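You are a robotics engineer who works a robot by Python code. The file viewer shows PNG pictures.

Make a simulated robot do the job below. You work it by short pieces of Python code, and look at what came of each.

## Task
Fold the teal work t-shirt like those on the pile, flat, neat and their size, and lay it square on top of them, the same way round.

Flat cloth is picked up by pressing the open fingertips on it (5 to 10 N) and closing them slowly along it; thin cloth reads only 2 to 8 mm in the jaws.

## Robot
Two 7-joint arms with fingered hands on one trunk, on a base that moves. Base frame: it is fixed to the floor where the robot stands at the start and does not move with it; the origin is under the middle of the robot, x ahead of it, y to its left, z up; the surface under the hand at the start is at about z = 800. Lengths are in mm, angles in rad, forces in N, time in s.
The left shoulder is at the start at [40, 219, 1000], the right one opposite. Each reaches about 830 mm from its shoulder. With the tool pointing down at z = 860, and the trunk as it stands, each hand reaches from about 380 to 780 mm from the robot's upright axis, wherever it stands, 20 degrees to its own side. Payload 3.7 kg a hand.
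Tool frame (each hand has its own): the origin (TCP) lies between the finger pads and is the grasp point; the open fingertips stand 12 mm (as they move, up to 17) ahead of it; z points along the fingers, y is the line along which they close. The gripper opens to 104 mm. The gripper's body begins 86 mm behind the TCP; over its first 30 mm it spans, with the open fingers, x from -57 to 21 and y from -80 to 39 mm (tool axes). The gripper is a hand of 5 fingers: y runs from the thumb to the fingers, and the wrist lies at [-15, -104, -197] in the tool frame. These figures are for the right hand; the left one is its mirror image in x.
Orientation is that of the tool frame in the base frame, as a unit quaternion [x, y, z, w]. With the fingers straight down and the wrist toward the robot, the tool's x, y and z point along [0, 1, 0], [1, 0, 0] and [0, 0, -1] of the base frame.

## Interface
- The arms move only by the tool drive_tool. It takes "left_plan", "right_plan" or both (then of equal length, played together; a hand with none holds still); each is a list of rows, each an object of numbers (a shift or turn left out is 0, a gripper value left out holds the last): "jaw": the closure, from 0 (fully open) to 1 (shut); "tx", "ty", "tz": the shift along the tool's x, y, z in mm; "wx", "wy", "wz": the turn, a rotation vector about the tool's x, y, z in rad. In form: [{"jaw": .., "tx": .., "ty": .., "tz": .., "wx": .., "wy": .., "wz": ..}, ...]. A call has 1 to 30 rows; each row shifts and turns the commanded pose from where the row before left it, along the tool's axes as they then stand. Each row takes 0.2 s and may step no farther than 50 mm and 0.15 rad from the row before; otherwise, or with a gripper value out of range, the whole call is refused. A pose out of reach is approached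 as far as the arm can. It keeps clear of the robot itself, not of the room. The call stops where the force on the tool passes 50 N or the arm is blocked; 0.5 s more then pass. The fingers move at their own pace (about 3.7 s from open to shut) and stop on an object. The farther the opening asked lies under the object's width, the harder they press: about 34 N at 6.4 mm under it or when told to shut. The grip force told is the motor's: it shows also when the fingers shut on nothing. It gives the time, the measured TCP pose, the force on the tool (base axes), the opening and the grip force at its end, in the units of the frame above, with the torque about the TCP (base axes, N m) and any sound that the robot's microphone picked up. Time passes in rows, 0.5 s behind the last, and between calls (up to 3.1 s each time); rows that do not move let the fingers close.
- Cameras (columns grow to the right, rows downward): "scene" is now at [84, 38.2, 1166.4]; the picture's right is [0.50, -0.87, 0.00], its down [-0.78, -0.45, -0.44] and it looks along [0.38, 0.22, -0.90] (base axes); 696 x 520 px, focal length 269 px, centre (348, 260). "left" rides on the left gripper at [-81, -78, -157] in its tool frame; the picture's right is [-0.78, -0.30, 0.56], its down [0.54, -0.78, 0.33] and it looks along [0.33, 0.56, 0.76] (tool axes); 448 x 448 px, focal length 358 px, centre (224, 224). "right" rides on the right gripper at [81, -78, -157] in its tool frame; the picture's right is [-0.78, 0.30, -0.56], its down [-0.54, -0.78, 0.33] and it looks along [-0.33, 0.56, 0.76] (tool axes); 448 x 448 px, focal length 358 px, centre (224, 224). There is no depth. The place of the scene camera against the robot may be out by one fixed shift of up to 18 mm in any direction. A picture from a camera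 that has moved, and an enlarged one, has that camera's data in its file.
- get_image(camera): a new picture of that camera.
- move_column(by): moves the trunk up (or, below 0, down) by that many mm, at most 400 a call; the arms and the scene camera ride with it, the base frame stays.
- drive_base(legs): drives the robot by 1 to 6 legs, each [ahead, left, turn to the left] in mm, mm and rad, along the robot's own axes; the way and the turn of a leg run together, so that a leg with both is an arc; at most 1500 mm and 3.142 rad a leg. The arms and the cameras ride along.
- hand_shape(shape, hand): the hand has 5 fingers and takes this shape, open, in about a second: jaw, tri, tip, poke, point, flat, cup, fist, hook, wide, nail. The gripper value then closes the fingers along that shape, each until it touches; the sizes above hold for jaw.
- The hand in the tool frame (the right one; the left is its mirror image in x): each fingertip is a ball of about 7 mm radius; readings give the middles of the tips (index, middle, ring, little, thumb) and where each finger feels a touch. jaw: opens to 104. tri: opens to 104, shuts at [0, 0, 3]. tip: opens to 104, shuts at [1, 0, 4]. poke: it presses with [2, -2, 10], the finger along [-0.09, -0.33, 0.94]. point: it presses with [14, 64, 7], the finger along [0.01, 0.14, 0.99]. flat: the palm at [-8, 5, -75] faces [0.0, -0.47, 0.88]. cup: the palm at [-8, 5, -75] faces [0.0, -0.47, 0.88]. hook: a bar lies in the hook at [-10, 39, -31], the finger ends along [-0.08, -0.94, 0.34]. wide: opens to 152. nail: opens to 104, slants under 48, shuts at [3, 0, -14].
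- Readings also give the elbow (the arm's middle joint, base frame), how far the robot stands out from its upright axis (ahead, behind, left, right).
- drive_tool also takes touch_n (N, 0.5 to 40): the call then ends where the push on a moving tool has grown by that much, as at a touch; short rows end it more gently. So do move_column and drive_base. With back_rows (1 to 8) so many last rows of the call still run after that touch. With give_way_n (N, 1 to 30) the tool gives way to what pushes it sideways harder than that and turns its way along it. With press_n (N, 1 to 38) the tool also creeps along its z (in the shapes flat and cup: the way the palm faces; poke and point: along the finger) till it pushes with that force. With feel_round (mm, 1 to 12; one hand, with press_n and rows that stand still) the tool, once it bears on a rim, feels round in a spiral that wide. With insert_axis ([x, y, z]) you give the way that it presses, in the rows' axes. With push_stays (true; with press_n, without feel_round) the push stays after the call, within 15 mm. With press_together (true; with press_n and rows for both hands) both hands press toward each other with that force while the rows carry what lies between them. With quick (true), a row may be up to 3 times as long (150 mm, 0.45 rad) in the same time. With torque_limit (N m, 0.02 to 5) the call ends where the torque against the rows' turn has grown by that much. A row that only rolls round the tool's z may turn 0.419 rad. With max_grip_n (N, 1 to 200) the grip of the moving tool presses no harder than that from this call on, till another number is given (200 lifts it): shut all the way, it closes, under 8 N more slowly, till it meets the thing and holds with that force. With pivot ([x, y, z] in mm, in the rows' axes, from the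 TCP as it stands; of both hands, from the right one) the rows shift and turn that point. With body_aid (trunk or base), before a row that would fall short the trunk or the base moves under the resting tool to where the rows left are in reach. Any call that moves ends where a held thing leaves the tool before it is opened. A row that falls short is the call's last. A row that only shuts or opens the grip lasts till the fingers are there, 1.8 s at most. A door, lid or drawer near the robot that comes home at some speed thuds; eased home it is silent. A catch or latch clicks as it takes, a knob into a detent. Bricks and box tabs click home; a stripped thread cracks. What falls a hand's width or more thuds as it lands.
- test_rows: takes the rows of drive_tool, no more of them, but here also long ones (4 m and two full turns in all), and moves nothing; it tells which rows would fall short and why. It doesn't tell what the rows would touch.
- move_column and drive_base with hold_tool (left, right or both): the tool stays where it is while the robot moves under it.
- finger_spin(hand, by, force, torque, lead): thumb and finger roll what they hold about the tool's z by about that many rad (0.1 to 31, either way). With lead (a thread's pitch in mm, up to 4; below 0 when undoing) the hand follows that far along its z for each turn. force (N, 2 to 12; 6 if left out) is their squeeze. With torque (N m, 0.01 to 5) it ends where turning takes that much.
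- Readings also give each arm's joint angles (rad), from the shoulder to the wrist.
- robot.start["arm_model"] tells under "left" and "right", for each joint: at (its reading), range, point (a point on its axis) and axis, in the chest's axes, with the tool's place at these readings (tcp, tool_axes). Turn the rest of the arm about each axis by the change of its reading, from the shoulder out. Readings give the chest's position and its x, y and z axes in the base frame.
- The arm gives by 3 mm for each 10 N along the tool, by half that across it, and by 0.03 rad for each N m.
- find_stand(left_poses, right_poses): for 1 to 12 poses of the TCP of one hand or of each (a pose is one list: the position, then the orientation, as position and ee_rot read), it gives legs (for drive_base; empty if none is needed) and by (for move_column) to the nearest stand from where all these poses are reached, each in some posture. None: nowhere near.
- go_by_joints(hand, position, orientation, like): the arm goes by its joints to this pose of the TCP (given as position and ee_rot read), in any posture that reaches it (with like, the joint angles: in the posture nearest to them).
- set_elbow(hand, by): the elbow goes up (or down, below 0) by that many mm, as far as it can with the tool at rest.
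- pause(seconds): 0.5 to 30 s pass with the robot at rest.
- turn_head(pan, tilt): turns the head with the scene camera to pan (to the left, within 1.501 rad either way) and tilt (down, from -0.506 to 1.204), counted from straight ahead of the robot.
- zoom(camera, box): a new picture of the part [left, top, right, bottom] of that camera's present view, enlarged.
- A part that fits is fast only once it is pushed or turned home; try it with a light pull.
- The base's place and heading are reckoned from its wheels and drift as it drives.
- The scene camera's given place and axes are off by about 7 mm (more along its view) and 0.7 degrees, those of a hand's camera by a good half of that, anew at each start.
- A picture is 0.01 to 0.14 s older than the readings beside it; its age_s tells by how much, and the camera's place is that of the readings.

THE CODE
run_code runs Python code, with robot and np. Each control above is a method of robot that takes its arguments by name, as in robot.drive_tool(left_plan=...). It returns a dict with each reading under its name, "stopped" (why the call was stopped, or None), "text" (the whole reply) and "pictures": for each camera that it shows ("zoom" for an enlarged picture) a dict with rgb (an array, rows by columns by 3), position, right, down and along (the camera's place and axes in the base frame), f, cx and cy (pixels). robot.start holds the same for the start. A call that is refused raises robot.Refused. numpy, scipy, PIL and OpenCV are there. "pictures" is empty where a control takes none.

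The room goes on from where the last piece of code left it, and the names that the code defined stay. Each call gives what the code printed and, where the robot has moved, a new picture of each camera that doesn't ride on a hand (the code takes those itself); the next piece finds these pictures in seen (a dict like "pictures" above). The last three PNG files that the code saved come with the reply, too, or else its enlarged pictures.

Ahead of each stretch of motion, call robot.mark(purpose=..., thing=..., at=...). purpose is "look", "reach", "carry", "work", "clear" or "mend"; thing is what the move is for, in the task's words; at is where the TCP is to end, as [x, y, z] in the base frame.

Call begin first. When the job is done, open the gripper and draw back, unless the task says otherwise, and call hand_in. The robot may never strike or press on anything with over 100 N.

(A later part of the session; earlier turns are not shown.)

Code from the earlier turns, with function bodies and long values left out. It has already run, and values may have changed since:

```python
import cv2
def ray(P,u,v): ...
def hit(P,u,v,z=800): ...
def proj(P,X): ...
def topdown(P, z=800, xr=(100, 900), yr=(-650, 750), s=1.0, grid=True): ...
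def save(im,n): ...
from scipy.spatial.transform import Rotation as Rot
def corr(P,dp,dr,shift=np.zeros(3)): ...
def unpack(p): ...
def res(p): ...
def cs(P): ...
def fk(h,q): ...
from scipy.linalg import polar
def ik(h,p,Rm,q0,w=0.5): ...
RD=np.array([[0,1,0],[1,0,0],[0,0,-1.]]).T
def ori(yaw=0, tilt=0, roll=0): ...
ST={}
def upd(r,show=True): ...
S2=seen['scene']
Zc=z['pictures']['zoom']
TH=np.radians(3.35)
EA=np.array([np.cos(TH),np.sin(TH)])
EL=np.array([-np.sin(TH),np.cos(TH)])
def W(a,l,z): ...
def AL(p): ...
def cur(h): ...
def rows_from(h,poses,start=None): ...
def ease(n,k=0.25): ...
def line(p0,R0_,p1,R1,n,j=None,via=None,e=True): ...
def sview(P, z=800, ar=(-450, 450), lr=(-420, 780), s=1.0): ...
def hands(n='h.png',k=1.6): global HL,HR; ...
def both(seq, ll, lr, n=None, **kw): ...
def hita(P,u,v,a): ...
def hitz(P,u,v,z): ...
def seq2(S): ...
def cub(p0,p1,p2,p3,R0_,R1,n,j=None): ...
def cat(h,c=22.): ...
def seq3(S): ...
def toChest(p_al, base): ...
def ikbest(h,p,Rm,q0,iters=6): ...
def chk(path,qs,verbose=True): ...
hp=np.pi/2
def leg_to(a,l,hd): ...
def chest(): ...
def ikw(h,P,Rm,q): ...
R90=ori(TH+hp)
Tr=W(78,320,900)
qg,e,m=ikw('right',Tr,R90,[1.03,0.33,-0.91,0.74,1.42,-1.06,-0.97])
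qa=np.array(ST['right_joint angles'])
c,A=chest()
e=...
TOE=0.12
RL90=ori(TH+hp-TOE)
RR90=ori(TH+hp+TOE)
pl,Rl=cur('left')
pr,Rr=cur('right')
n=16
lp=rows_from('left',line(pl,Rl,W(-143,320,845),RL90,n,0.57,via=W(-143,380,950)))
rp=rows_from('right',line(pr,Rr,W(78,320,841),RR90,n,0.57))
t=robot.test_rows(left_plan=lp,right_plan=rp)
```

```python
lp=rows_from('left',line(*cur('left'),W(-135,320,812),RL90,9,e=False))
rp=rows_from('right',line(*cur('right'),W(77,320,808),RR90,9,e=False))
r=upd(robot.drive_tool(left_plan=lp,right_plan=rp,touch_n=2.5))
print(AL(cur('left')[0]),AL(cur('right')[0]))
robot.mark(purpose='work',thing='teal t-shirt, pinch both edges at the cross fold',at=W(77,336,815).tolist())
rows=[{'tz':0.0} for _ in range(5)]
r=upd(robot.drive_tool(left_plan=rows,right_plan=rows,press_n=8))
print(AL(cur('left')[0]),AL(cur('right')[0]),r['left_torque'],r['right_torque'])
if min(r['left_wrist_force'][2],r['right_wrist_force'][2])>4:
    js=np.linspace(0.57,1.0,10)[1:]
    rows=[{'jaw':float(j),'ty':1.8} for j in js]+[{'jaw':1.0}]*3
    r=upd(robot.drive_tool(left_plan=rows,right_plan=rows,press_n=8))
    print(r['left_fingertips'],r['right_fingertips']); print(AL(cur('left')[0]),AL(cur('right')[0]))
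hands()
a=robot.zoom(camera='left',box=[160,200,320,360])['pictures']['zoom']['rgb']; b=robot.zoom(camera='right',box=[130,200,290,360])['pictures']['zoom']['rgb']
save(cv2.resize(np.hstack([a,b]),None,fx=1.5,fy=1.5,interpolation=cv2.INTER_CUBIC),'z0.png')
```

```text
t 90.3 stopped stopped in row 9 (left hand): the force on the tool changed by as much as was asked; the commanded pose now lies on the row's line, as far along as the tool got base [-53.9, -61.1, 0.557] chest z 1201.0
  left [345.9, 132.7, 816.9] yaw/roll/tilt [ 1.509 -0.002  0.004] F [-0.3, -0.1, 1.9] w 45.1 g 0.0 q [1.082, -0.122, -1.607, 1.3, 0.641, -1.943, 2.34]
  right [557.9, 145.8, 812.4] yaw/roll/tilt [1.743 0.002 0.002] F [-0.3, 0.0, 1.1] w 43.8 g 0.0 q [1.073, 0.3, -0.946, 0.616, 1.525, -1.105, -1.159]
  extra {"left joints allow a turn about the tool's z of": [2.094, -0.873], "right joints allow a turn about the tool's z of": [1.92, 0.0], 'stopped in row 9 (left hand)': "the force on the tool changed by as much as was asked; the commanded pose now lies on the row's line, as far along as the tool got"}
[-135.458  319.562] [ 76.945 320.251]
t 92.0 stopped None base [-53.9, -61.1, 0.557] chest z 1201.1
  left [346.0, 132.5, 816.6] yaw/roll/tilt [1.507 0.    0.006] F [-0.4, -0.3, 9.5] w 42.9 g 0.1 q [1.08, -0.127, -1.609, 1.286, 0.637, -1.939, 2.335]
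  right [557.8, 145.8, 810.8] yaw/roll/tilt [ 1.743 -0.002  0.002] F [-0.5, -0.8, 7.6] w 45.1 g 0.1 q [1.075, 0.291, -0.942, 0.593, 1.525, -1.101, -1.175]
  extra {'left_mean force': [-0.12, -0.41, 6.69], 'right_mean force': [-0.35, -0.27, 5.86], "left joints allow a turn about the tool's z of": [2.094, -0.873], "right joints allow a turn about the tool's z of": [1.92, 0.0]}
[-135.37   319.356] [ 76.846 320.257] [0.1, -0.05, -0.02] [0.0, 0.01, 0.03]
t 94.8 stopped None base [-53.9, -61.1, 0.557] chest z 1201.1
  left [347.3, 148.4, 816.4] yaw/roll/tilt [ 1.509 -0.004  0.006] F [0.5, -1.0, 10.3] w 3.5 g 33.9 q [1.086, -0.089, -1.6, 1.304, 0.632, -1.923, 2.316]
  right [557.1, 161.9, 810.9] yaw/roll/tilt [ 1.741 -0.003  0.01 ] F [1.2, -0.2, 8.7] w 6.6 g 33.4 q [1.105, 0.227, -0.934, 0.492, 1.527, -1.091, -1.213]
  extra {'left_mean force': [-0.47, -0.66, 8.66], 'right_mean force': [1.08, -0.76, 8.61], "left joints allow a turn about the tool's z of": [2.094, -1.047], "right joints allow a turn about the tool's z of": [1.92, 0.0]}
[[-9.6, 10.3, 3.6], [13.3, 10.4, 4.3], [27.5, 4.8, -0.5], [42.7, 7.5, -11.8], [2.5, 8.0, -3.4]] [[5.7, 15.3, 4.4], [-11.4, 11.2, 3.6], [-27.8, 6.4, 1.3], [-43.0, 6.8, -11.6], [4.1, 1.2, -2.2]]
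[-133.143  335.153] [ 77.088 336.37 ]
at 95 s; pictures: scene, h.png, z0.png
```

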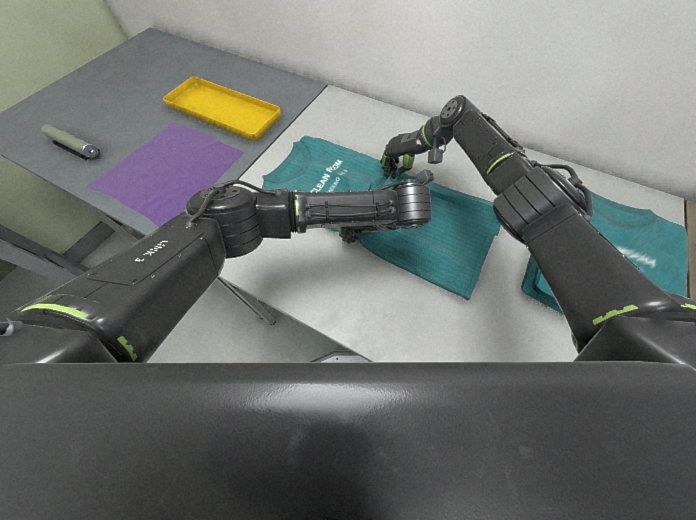

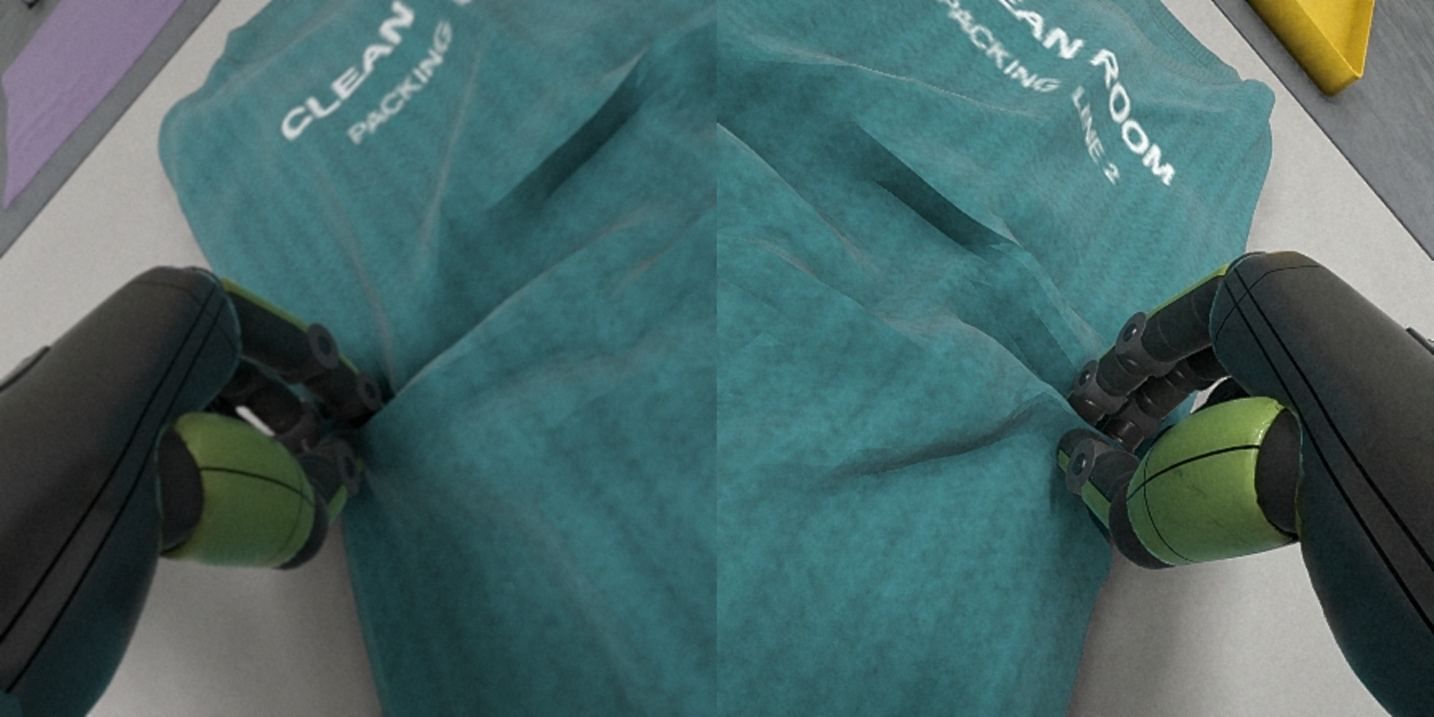

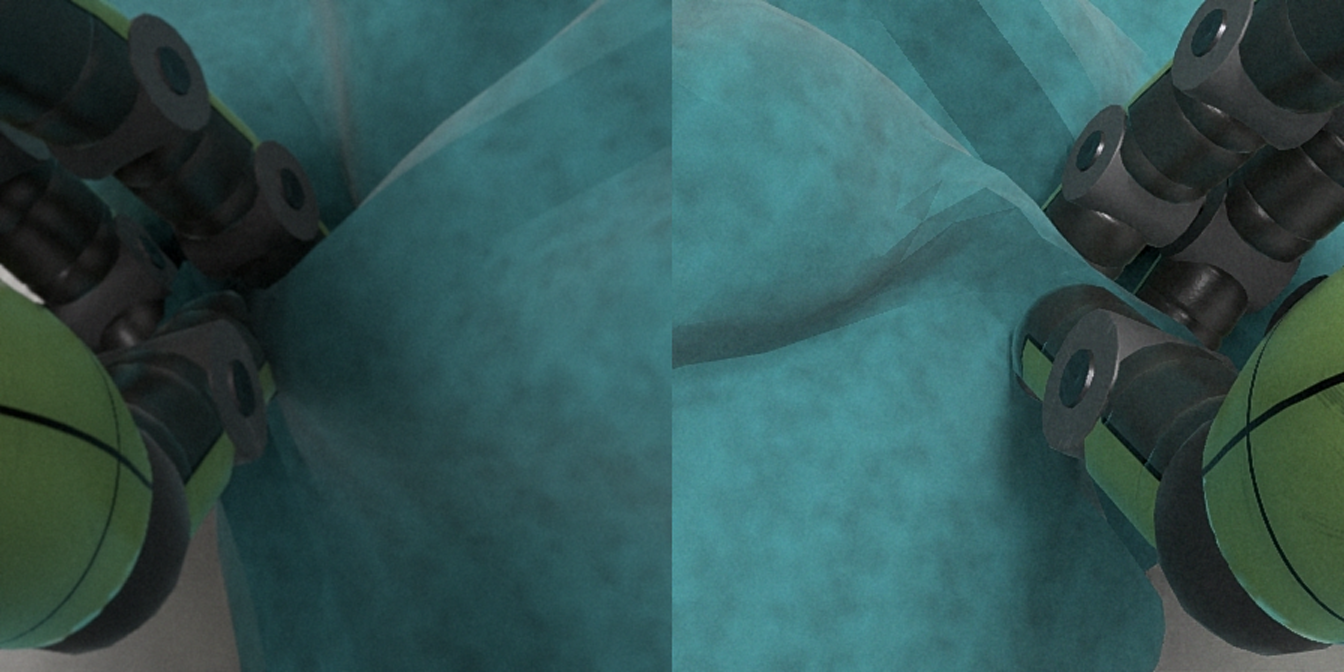

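```python
robot.mark(purpose='carry',thing='teal t-shirt, lift at the cross fold',at=W(78,338,1190).tolist())
def seq4(S):
    # S: (ca,cl,z,half,yaw,tilt,jaw)  centre of the two TCPs, yaw relative to the table
    Lp=[];Rp=[]
    for ca,cl,z,hf,yaw,t,j in S:
        Lp.append((W(ca-hf*np.sin(yaw),cl+hf*np.cos(yaw),z+2),ori(TH+yaw)@Rot.from_euler('x',t).as_matrix().T@RD.T@Rot.from_euler('z',-TOE).as_matrix()@RD if False else Rot.from_euler('z',TH+yaw).as_matrix()@Rot.from_euler('y',-t).as_matrix()@ori(-TOE),j))
        Rp.append((W(ca+hf*np.sin(yaw),cl-hf*np.cos(yaw),z-2),Rot.from_euler('z',TH+yaw).as_matrix()@Rot.from_euler('y',-t).as_matrix()@ori(TOE),j))
    return dict(left_plan=rows_from('left',Lp),right_plan=rows_from('right',Rp))
S=[(-28,336,z,105+3*min(1,(z-815)/80),hp,0,None) for z in (819,826,836,849,864,880,895,907,915)]
t=robot.test_rows(**seq4(S)); print(t['text'])
if 'every row is in reach' in t['text']:
    r=upd(robot.drive_tool(**seq4(S)))
    print(r['left_fingertips'],r['right_fingertips'])
    hands()
    z=robot.zoom(camera='scene',box=[240,100,540,325])['pictures']['zoom']; save(z['rgb'],'z.png')
```

```text
every row is in reach
left fingertips at the last pose, as now bent (base frame): [[353.0, 162.0, 908.0], [331.0, 162.0, 908.0], [316.0, 156.0, 913.0], [302.0, 159.0, 925.0], [342.0, 158.0, 916.0]]
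right fingertips at the last pose, as now bent (base frame): [[549.0, 176.0, 903.0], [567.0, 175.0, 904.0], [584.0, 172.0, 907.0], [598.0, 177.0, 920.0], [553.0, 163.0, 910.0]]
t 98.2 stopped None base [-53.9, -61.1, 0.557] chest z 1200.0
  left [344.4, 150.5, 912.6] yaw/roll/tilt [ 1.507  0.008 -0.002] F [0.1, 0.0, -0.2] w 2.9 g 33.6 q [1.361, -0.054, -1.623, 1.478, 0.955, -2.018, 2.407]
  right [557.6, 162.9, 908.2] yaw/roll/tilt [ 1.751  0.001 -0.01 ] F [0.4, -0.1, -0.3] w 1.4 g 34.0 q [1.194, 0.347, -0.951, 0.796, 1.484, -1.241, -0.942]
  extra {"left joints allow a turn about the tool's z of": [2.094, -0.873], "right joints allow a turn about the tool's z of": [2.269, -0.175]}
[[-7.9, 12.3, 4.1], [14.4, 10.9, 4.0], [28.9, 2.4, 0.2], [42.7, 6.3, -12.5], [2.8, 8.2, -4.4]] [[6.5, 16.1, 5.9], [-13.0, 8.9, 4.1], [-28.5, 3.0, 0.7], [-43.8, 4.9, -11.6], [2.9, 1.9, -1.0]]
at 98 s; pictures: scene, h.png, z.png
```

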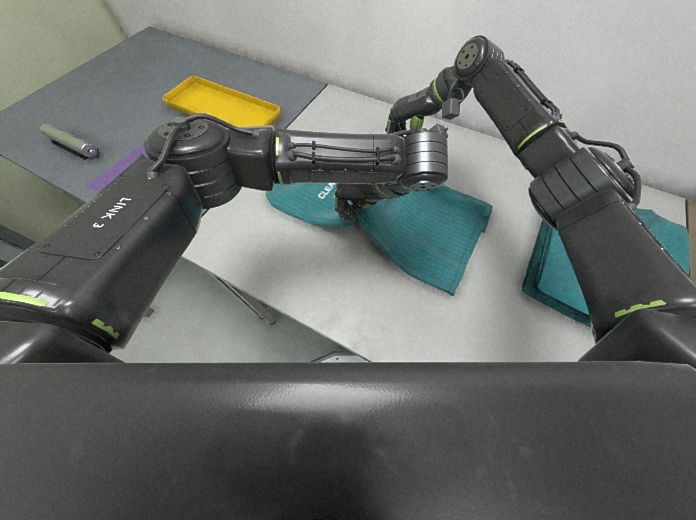

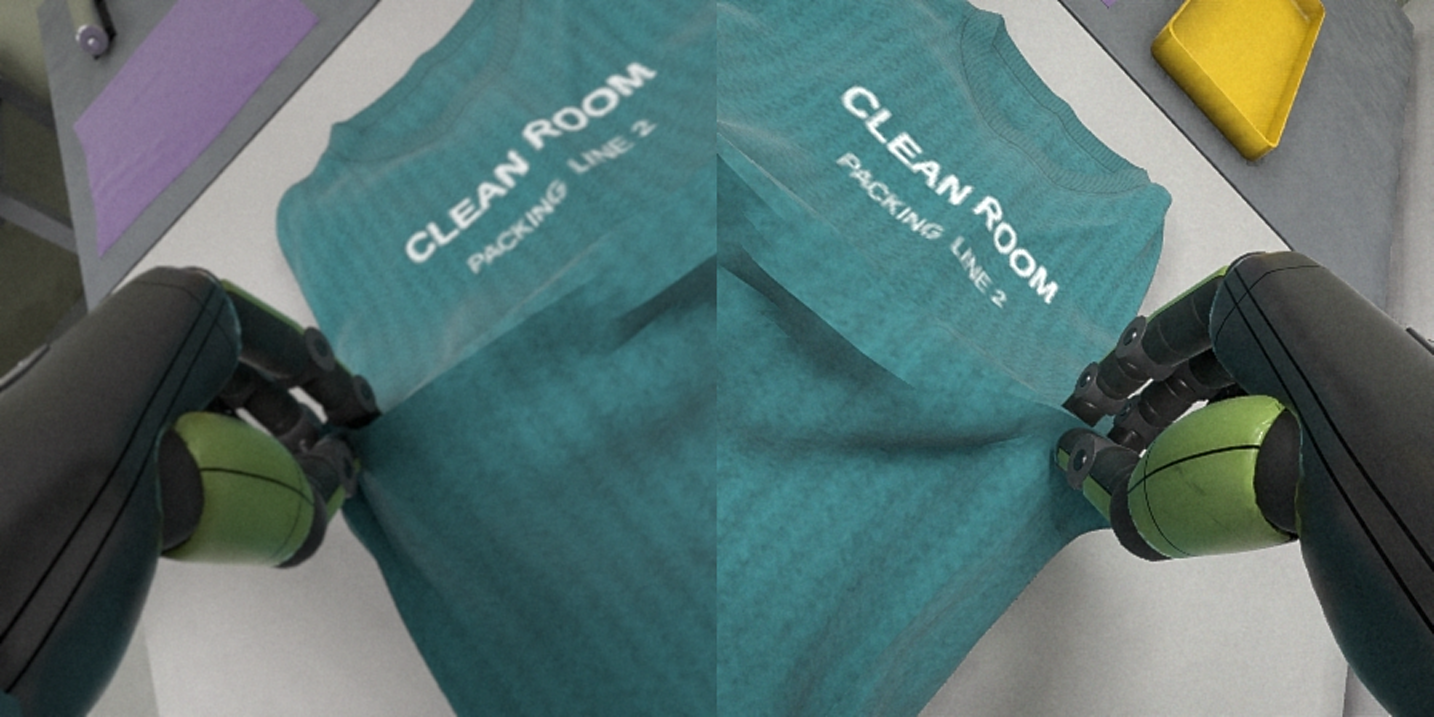

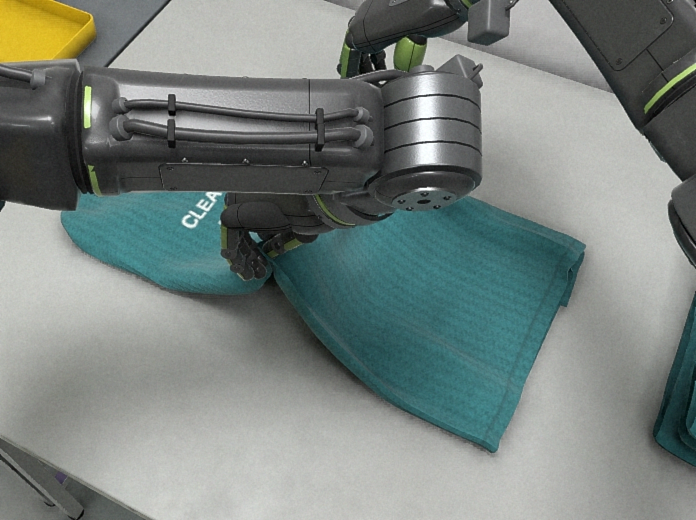

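```python
zs=[921,934,952,973,996,1020,1044,1068,1092,1115,1137,1157,1174,1186,1193]
S=[(-28,336,z,109,hp,0,None) for z in zs]
t=robot.test_rows(**seq4(S)); print(t['text'])
if 'every row is in reach' in t['text']:
    r=upd(robot.drive_tool(**seq4(S)))
    print(r['left_fingertips'],r['right_fingertips'])
    hands()
    z=robot.zoom(camera='scene',box=[220,20,540,300])['pictures']['zoom']; save(z['rgb'],'z.png')
```

```text
every row is in reach
left fingertips at the last pose, as now bent (base frame): [[351.0, 161.0, 1191.0], [329.0, 162.0, 1191.0], [315.0, 154.0, 1195.0], [300.0, 158.0, 1207.0], [340.0, 158.0, 1199.0]]
right fingertips at the last pose, as now bent (base frame): [[552.0, 176.0, 1185.0], [572.0, 173.0, 1187.0], [588.0, 169.0, 1190.0], [602.0, 174.0, 1203.0], [557.0, 163.0, 1192.0]]
t 102.5 stopped None base [-53.9, -61.1, 0.557] chest z 1201.5
  left [342.7, 150.0, 1194.9] yaw/roll/tilt [ 1.511  0.002 -0.004] F [0.0, 0.0, -0.6] w 2.7 g 34.4 q [2.166, -0.072, -1.662, 1.333, 1.677, -2.014, 2.215]
  right [560.8, 162.1, 1190.2] yaw/roll/tilt [ 1.755  0.    -0.   ] F [-0.4, -0.3, -1.0] w 1.1 g 34.0 q [1.749, 0.222, -0.918, 0.482, 1.545, -1.637, -0.866]
  extra {"left joints allow a turn about the tool's z of": [3.665, -0.524], "right joints allow a turn about the tool's z of": [2.269, 0.0]}
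[[-7.9, 12.3, 4.1], [14.4, 10.9, 4.0], [28.9, 2.4, 0.2], [42.7, 6.3, -12.5], [2.8, 8.2, -4.4]] [[6.5, 14.9, 6.3], [-12.2, 9.0, 3.5], [-28.5, 3.0, 0.7], [-41.9, 4.4, -12.2], [4.6, 1.8, -1.3]]
at 104 s; pictures: scene, h.png, z.png
```

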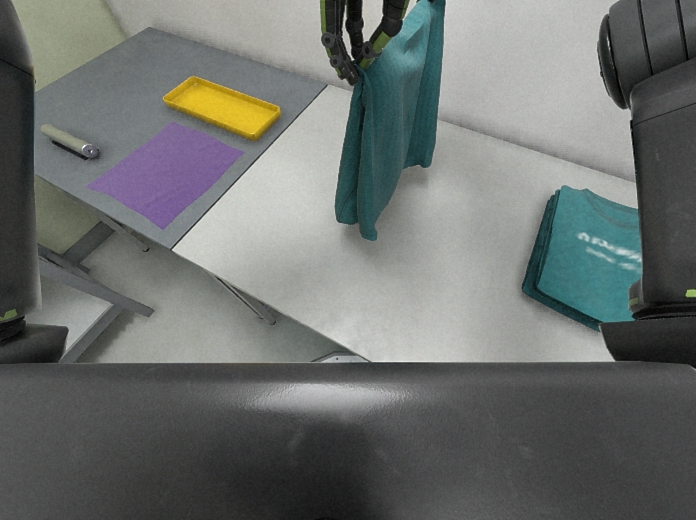

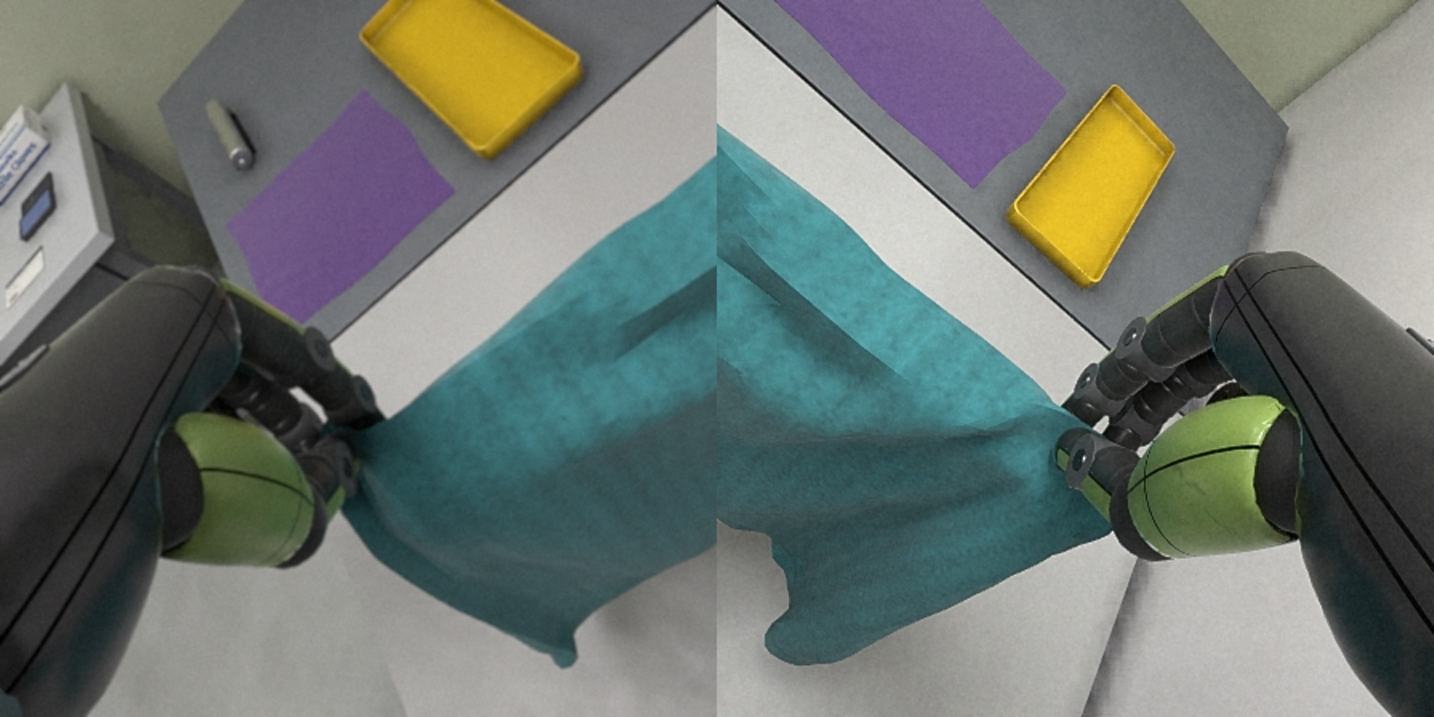

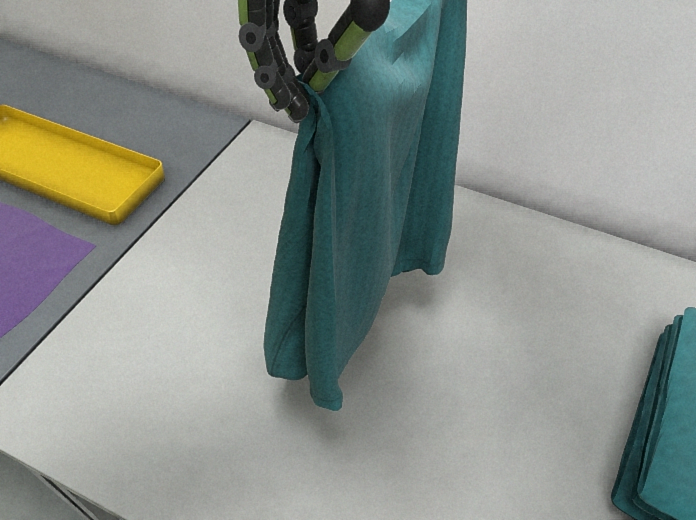

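```python
Q=cs(z); print('near bottom',hita(Q,285,378,-165),hita(Q,330,408,-165),'far',hita(Q,435,273,105))
robot.mark(purpose='carry',thing='teal t-shirt, turn it and take it over the pile',at=W(245,-317,1225).tolist())
S=[]
for s in ease(20,0.3):
    s=min(s,1)
    S.append((-28+(135+28)*s**2,336+(325-336)*s,1193+47*min(1,s*2),109,hp+(0.5-hp)*s,0.65*s**1.3,None))
t=robot.test_rows(**seq4(S)); print(t['text'])
if 'every row is in reach' in t['text']:
    r=upd(robot.drive_tool(**seq4(S)))
    print(r['left_fingertips'],r['right_fingertips'],r['stands out'])
    hands()
```

```text
near bottom [-165.  357.  881.] [-165.  295.  860.] far [105. 263. 859.]
every row is in reach
left fingertips at the last pose, as now bent (base frame): [[572.0, 244.0, 1246.0], [561.0, 264.0, 1247.0], [547.0, 272.0, 1247.0], [536.0, 283.0, 1259.0], [560.0, 250.0, 1251.0]]
right fingertips at the last pose, as now bent (base frame): [[682.0, 75.0, 1242.0], [688.0, 57.0, 1242.0], [692.0, 40.0, 1242.0], [695.0, 25.0, 1254.0], [671.0, 64.0, 1240.0]]
t 109.6 stopped None base [-53.9, -61.1, 0.557] chest z 1201.1
  left [557.3, 246.5, 1241.9] yaw/roll/tilt [0.461 0.073 0.647] F [-0.9, -0.1, 0.0] w 2.2 g 34.1 q [2.066, 0.04, -1.878, 1.21, 0.846, -0.998, 1.395]
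  right [673.0, 60.8, 1238.3] yaw/roll/tilt [ 0.657 -0.07   0.646] F [-0.6, -0.3, -1.1] w 1.0 g 34.2 q [1.405, 0.817, -0.853, 1.539, 0.77, -1.011, 0.471]
  extra {"left joints allow a turn about the tool's z of": [0.698, -1.047], "right joints allow a turn about the tool's z of": [2.269, -1.571]}
[[-8.9, 12.1, 4.7], [14.4, 10.9, 4.0], [28.9, 2.4, 0.2], [43.1, 5.5, -11.4], [1.9, 7.9, -4.2]] [[6.5, 14.9, 6.3], [-12.4, 8.9, 5.4], [-28.2, 2.2, 1.3], [-41.9, 4.4, -12.2], [2.8, 1.5, -1.7]] [710.0, 320.0, 280.0, 520.0]
at 110 s; pictures: scene, h.png
```

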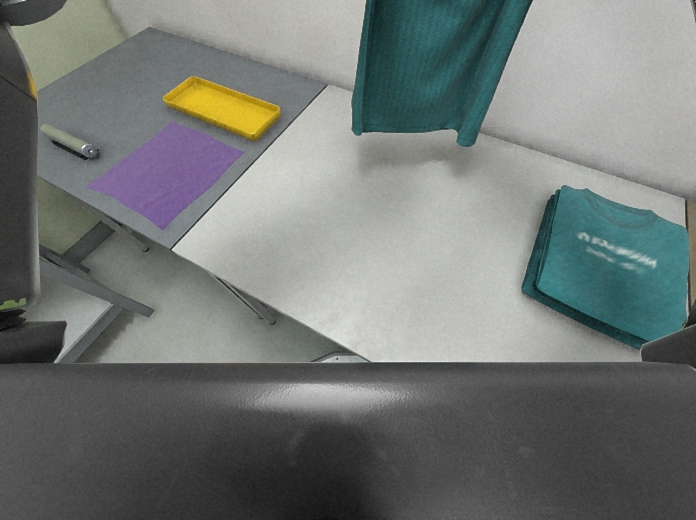

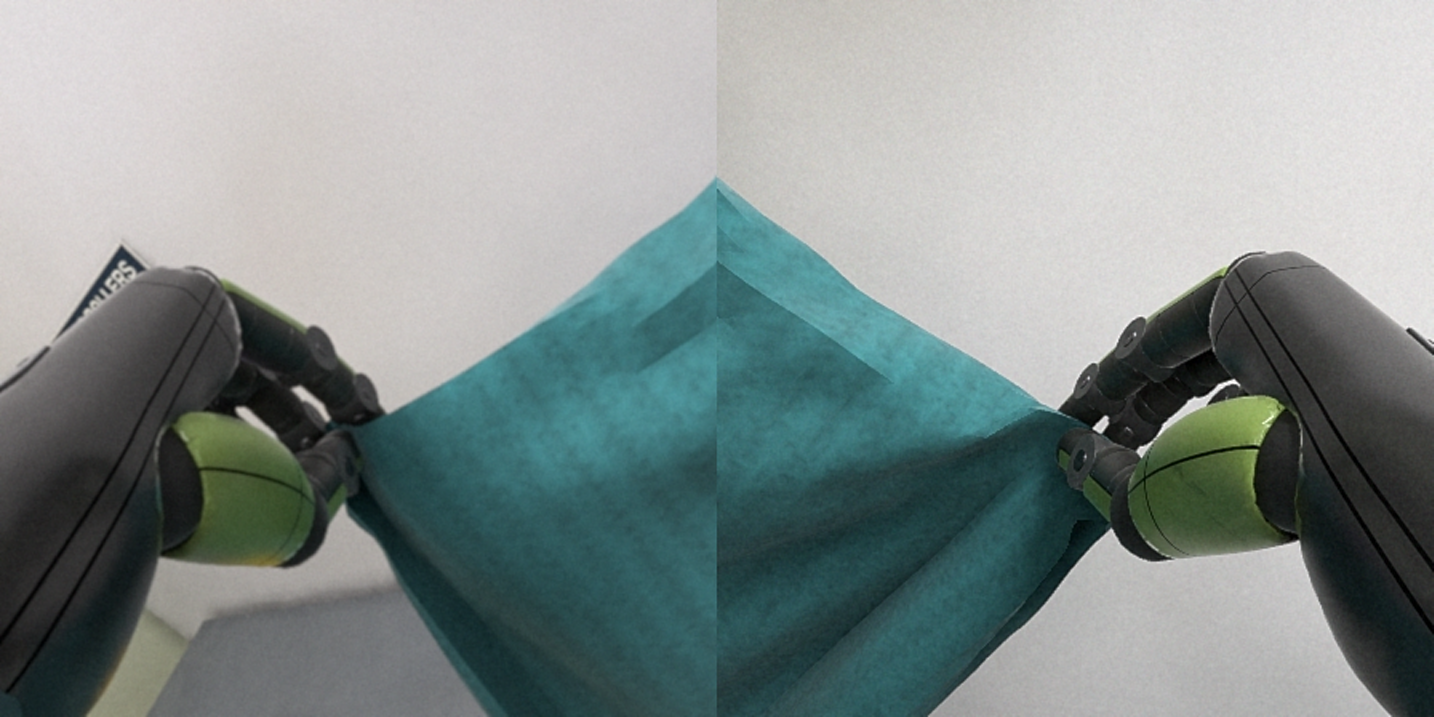

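```python
S7=seen['scene']
lg=leg_to(-510,-30,0.0); print(lg)
r=upd(robot.drive_base(legs=[lg])); print(AL(r['robot x, y, heading'][:2]))
r=upd(robot.turn_head(pan=-0.25,tilt=0.85))
print(AL(cur('left')[0]),AL(cur('right')[0]))
```

```text
[-9.579245630562772, -184.6714209616796, -0.49853147005819]
t 113.1 stopped None base [-7.6, -241.3, 0.069] chest z 1201.1
  left [677.6, -261.7, 1242.1] yaw/roll/tilt [-0.03   0.074  0.649] F [-1.0, 0.4, 0.1] w 2.2 g 34.1 q [2.066, 0.042, -1.878, 1.21, 0.846, -0.998, 1.395]
  right [691.3, -480.6, 1238.3] yaw/roll/tilt [ 0.155 -0.072  0.646] F [-0.9, -0.2, -0.8] w 1.0 g 33.7 q [1.405, 0.815, -0.855, 1.543, 0.757, -1.019, 0.48]
[-510.209  -33.142]
t 114.4 stopped None base [-7.6, -241.2, 0.069] chest z 1201.1
  left [677.8, -260.6, 1242.2] yaw/roll/tilt [-0.032  0.072  0.648] F [-0.9, 0.2, -0.2] w 2.2 g 33.9 q [2.066, 0.04, -1.878, 1.21, 0.846, -0.998, 1.395]
  right [691.5, -479.6, 1238.4] yaw/roll/tilt [ 0.156 -0.075  0.646] F [-0.6, -0.1, -1.3] w 1.0 g 34.3 q [1.405, 0.817, -0.855, 1.543, 0.757, -1.019, 0.48]
[172.892 -92.461] [ 173.772 -311.887]
at 115 s; pictures: scene
```

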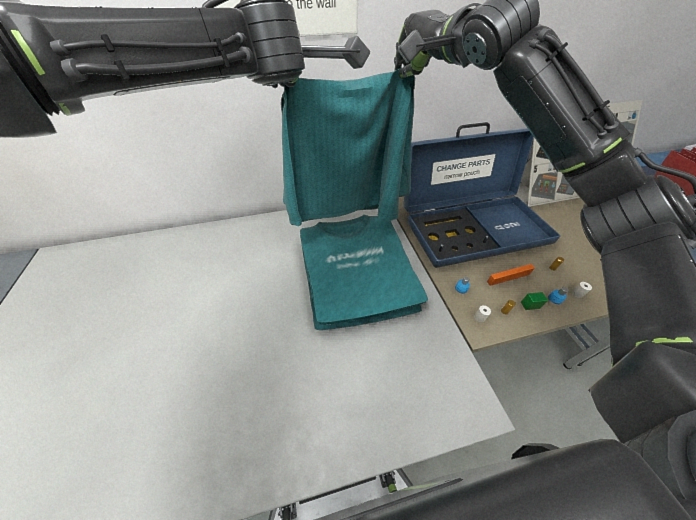

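```python
S8=seen['scene']
Z8=robot.zoom(camera='scene',box=[260,190,460,340])['pictures']['zoom']
Z9=robot.zoom(camera='scene',box=[230,55,470,235])['pictures']['zoom']
save(cv2.resize(Z9['rgb'],None,fx=1.6,fy=1.6,interpolation=cv2.INTER_CUBIC),'z.png')
save(cv2.resize(Z8['rgb'],None,fx=1.6,fy=1.6,interpolation=cv2.INTER_CUBIC),'z0.png')
save(np.hstack([sview(cs(Z8),z=850,ar=(-140,300),lr=(-400,-20),s=2),sview(cs(Zc),z=850,ar=(-140,300),lr=(-400,-20),s=2)]),'t0.png')
Q=cs(S8); print('cam',AL(Q['position']),Q['position'][2]); print('table corners',hitz(Q,514,431,800),hitz(Q,38,249,800))
Q=cs(S2); print('cam',AL(Q['position']),Q['position'][2]); print('table corners',hitz(Q,584,96,800),hitz(Q,217,98,800),hitz(Q,125,369,800))
```

```text
cam [-397.951  -60.294] 1395.7989790028025
table corners [-384. -384.  800.] [386. 727. 800.]
cam [-431.927  330.439] 1304.727583766184
table corners [ 387. -395.  800.] [382. 726. 800.] [-386.  720.  800.]
at 118 s; pictures: z.png, z0.png, t0.png
```

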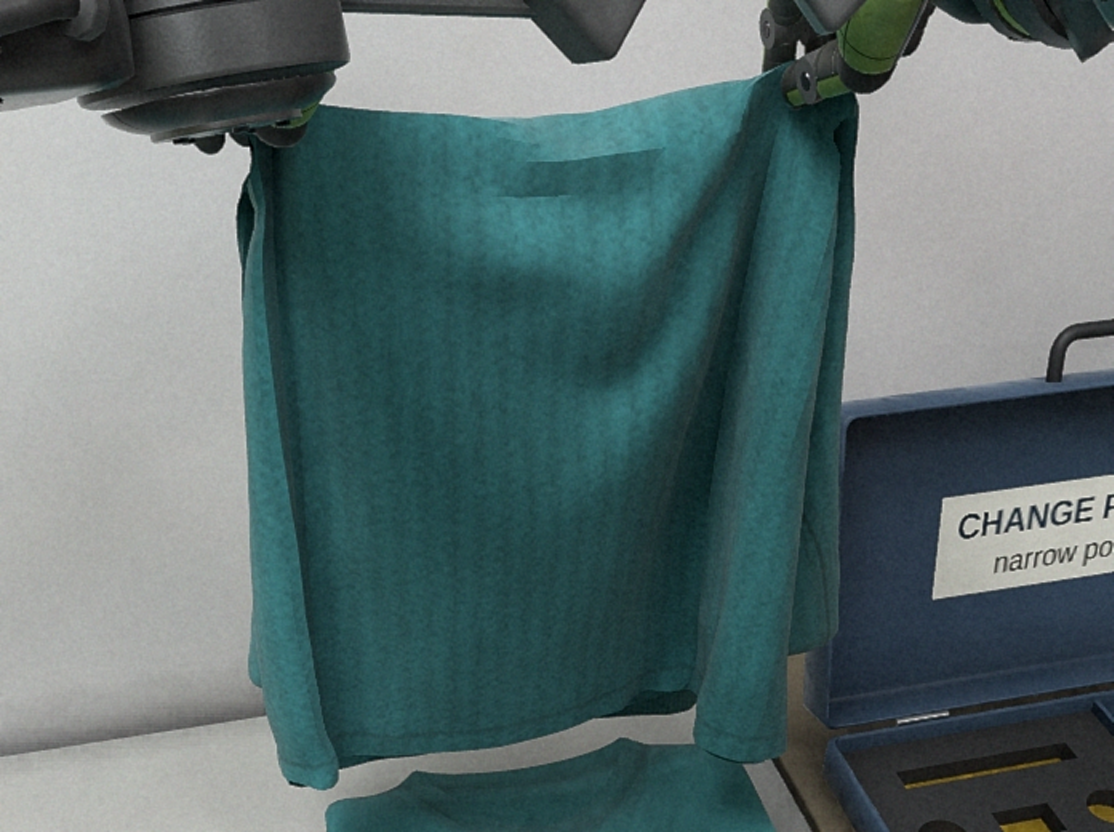

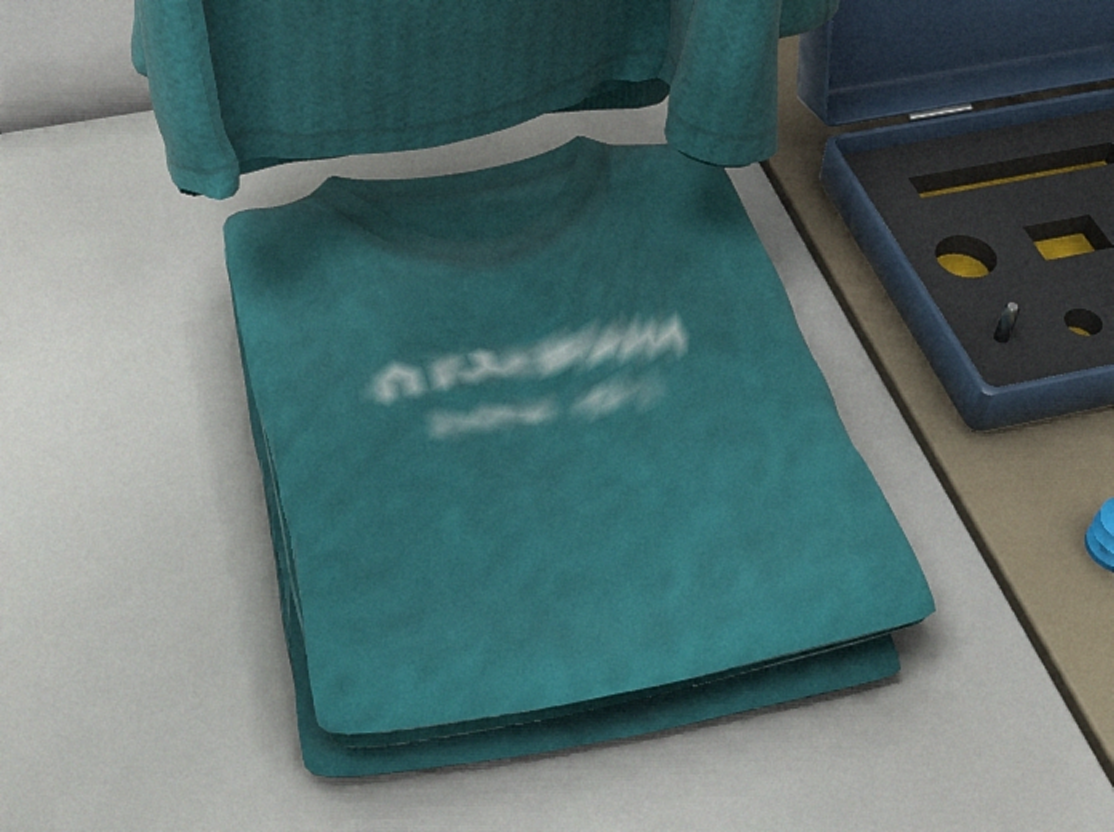

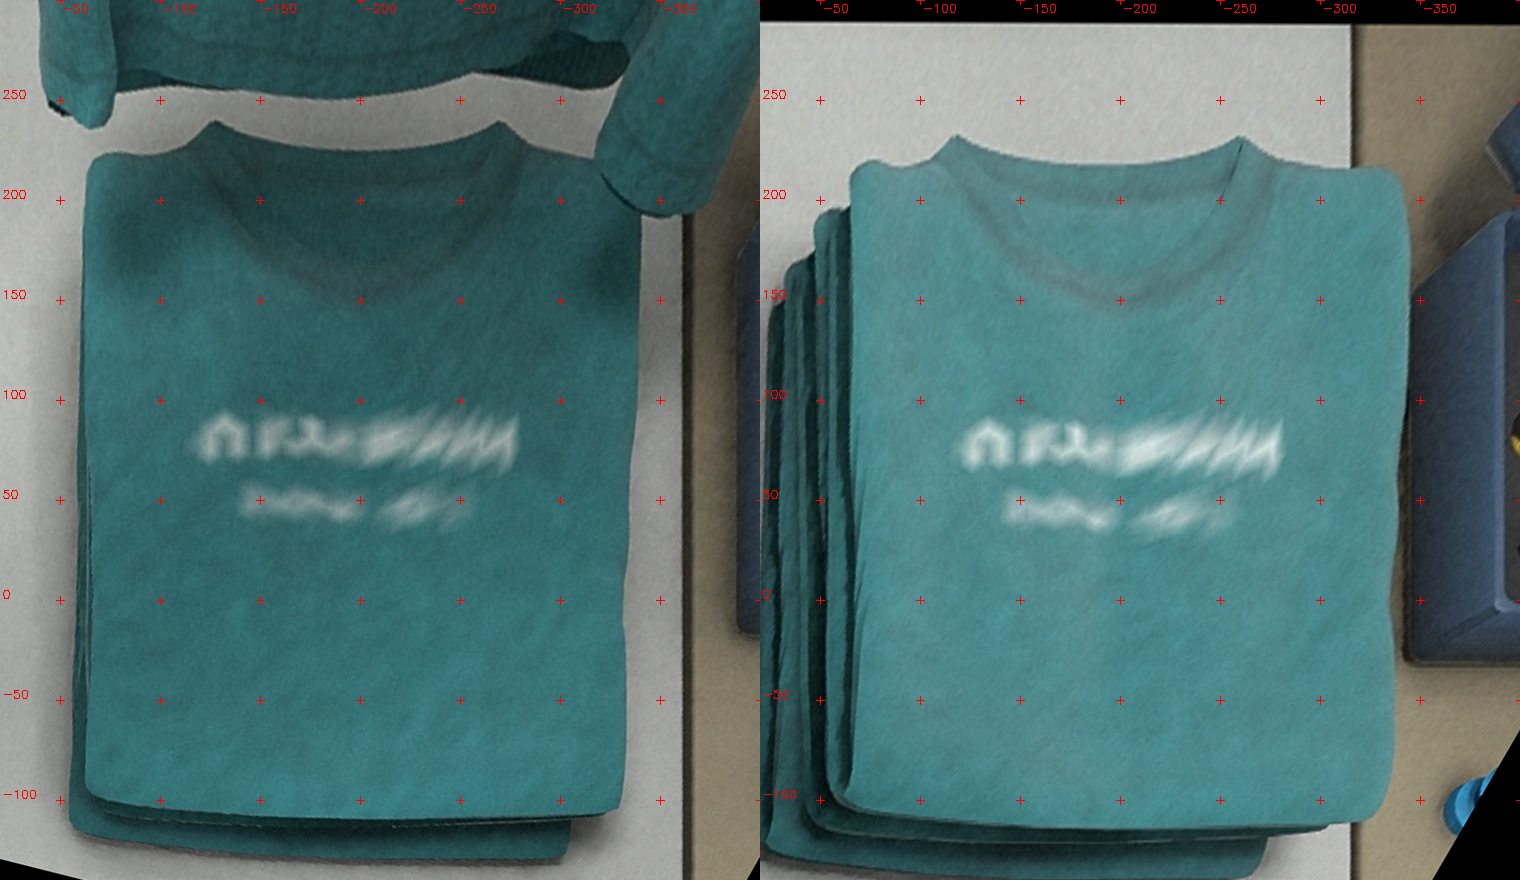

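```python
Q=cs(Z9)
print('hem',[hita(Q,u/1.6,v/1.6,a) for u,v,a in [(285,780,165),(500,745,175),(740,760,130),(790,700,150)]])
print('collar half',[hita(Q,u/1.6,v/1.6,200) for u,v in [(250,670),(836,635),(238,210),(857,110)]])
print('top',[hita(Q,u/1.6,v/1.6,180) for u,v in [(320,105),(520,120),(780,65)]])
S=[]
for s in ease(9,0.35):
    s=min(s,1)
    S.append((173+(250-173)*s,-202+2*s,1240-12*s,109.7+4.3*s,0,0.65+0.1*s,None))
t=robot.test_rows(**seq4(S)); print(t['text'])
if 'every row is in reach' in t['text']:
    r=upd(robot.drive_tool(**seq4(S)))
    print(r['left_fingertips'],r['right_fingertips'])
    hands()
    Z9=robot.zoom(camera='scene',box=[230,60,470,260])['pictures']['zoom']
    save(cv2.resize(Z9['rgb'],None,fx=1.6,fy=1.6,interpolation=cv2.INTER_CUBIC),'z.png')
```

```text
hem [array([165., -44., 923.]), array([ 175., -172.,  915.]), array([ 130., -309.,  912.]), array([ 150., -345.,  934.])]
collar half [array([200., -37., 976.]), array([ 200., -395.,  938.]), array([ 200.,  -74., 1205.]), array([ 200., -352., 1223.])]
top [array([ 180., -112., 1246.]), array([ 180., -193., 1235.]), array([ 180., -304., 1248.])]
every row is in reach
left fingertips at the last pose, as now bent (base frame): [[766.0, -260.0, 1234.0], [765.0, -237.0, 1235.0], [757.0, -223.0, 1235.0], [751.0, -208.0, 1246.0], [757.0, -249.0, 1239.0]]
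right fingertips at the last pose, as now bent (base frame): [[781.0, -470.0, 1231.0], [778.0, -488.0, 1230.0], [774.0, -505.0, 1229.0], [768.0, -519.0, 1241.0], [768.0, -475.0, 1228.0]]
t 123.6 stopped None base [-7.6, -241.2, 0.069] chest z 1200.9
  left [754.7, -250.3, 1230.1] yaw/roll/tilt [-0.026  0.08   0.744] F [-1.2, 0.2, -0.2] w 2.2 g 33.9 q [1.871, -0.061, -1.784, 0.833, 0.654, -0.813, 1.267]
  right [767.5, -478.4, 1225.2] yaw/roll/tilt [ 0.141 -0.078  0.748] F [-1.0, -0.1, -0.8] w 1.0 g 34.0 q [1.396, 0.663, -0.867, 1.23, 0.67, -0.757, 0.389]
  extra {"left joints allow a turn about the tool's z of": [0.524, -0.524], "right joints allow a turn about the tool's z of": [1.745, -1.047]}
[[-8.9, 12.1, 4.7], [14.5, 10.1, 4.6], [28.9, 2.4, 0.2], [43.1, 5.5, -11.4], [1.9, 7.9, -4.2]] [[6.5, 14.9, 6.3], [-12.5, 8.5, 5.2], [-28.2, 2.2, 1.3], [-41.9, 4.4, -12.2], [2.8, 1.5, -1.7]]
at 125 s; pictures: scene, h.png, z.png
```

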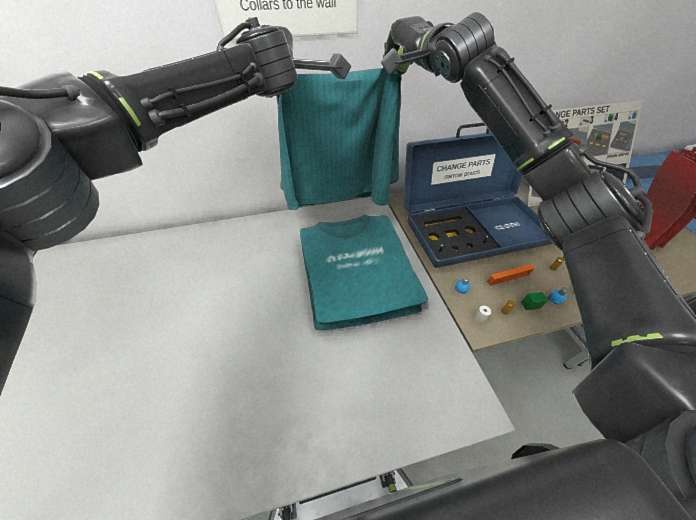

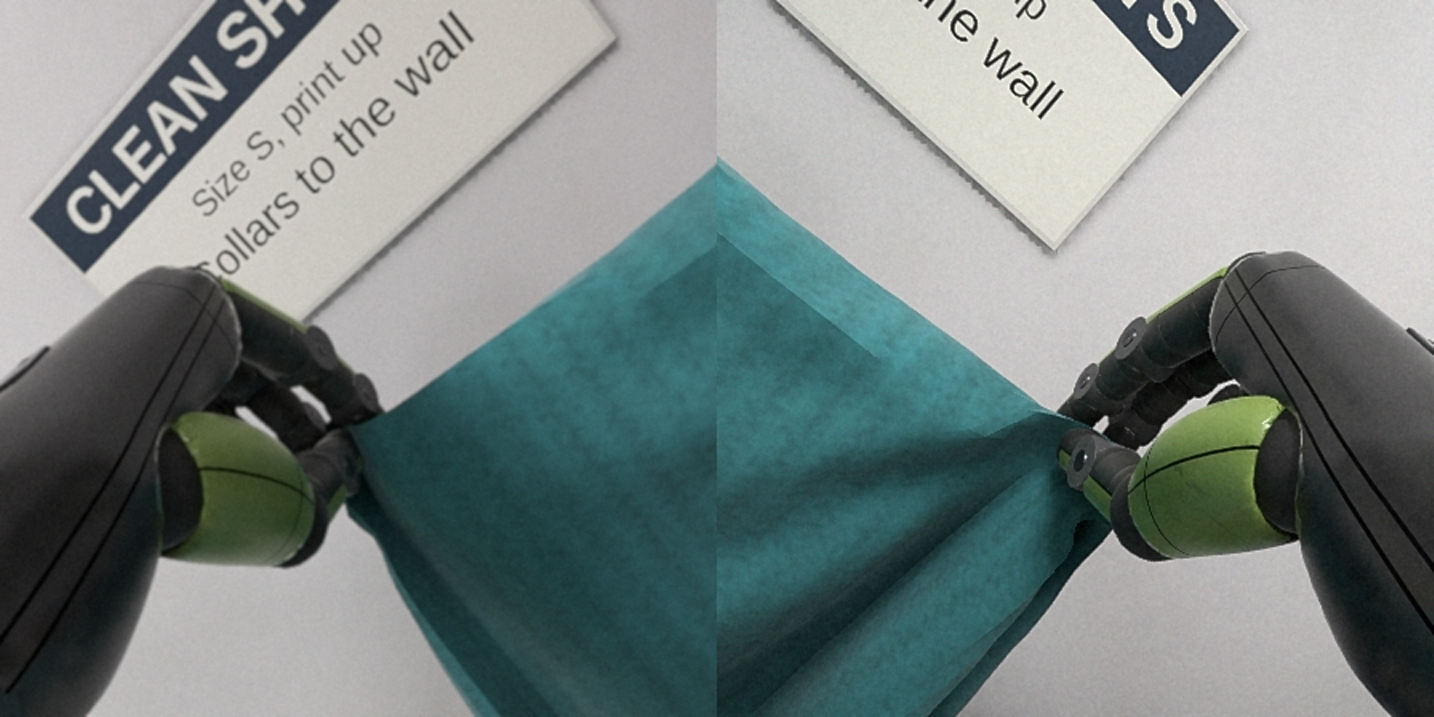

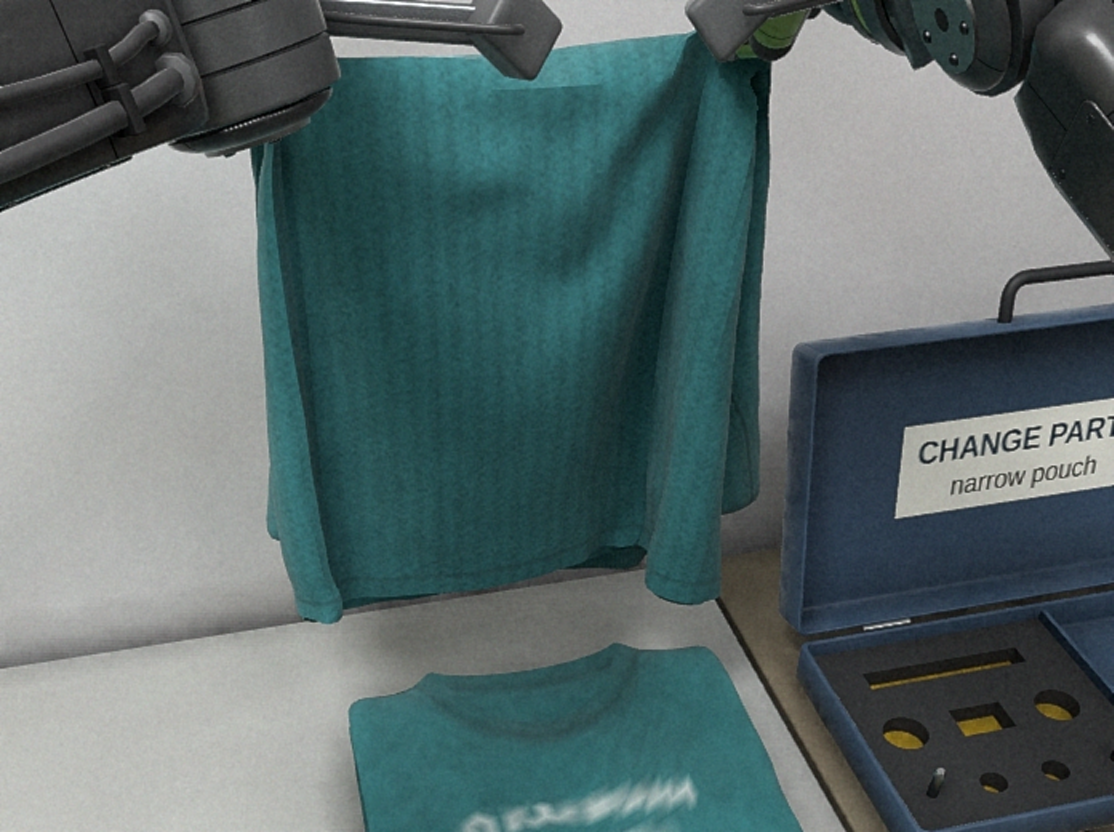

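```python
def tocloth(P,u,v,c,z,yaw):
    o=np.r_[AL(P['position'])-np.array(c),P['position'][2]-z]; d=ray(P,u,v); d=np.r_[d[:2]@EA,d[:2]@EL,d[2]]
    Rz=Rot.from_euler('z',-yaw); return Rz.apply(o),Rz.apply(d/np.linalg.norm(d))
def tri(rs):
    A=sum(np.eye(3)-np.outer(d,d) for o,d in rs); b=sum((np.eye(3)-np.outer(d,d))@o for o,d in rs); X=np.linalg.solve(A,b)
    return X.round(),[round(np.linalg.norm(np.cross(X-o,d))) for o,d in rs]
Zs=z
sideV=lambda u,v: tocloth(cs(Zs),u,v,(-28,336),1193,hp)
nowV=lambda u,v: tocloth(cs(Z9),u/1.6,v/1.6,(250,-200),1228,0)
oldV=lambda u,v: tocloth(cs(S8),230+u/1.6*240/696,55+v/1.6*240/696,(173,-202),1240,0)
print('left collar corner',tri([sideV(272,374),nowV(270,535),oldV(250,680)]))
print('left hem corner',tri([sideV(330,408),nowV(322,620),oldV(318,786)]))
print('right hem corner',tri([sideV(436,273),nowV(690,602),oldV(745,762)]))
print('right collar corner',tri([nowV(756,503),oldV(834,640)]))
for xx in (0,20,40,60):
    o,d=nowV(756,503); print(xx,(o+d*(xx-o[0])/d[0]).round())
Z10=robot.zoom(camera='scene',box=[340,140,430,215])['pictures']['zoom']; save(Z10['rgb'],'z0.png')
Z11=robot.zoom(camera='scene',box=[260,145,350,220])['pictures']['zoom']; save(Z11['rgb'],'z1.png')
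```

```text
left collar corner (array([  20.,  166., -265.]), [2, 1, 1])
left hem corner (array([ -42.,  145., -297.]), [12, 6, 7])
right hem corner (array([ -78.,  -95., -297.]), [2, 4, 2])
right collar corner (array([ -35., -156., -256.]), [0, 0])
0 [   0. -173. -280.]
20 [  20. -183. -294.]
40 [  40. -193. -308.]
60 [  60. -202. -322.]
at 129 s; pictures: z0.png, z1.png
```

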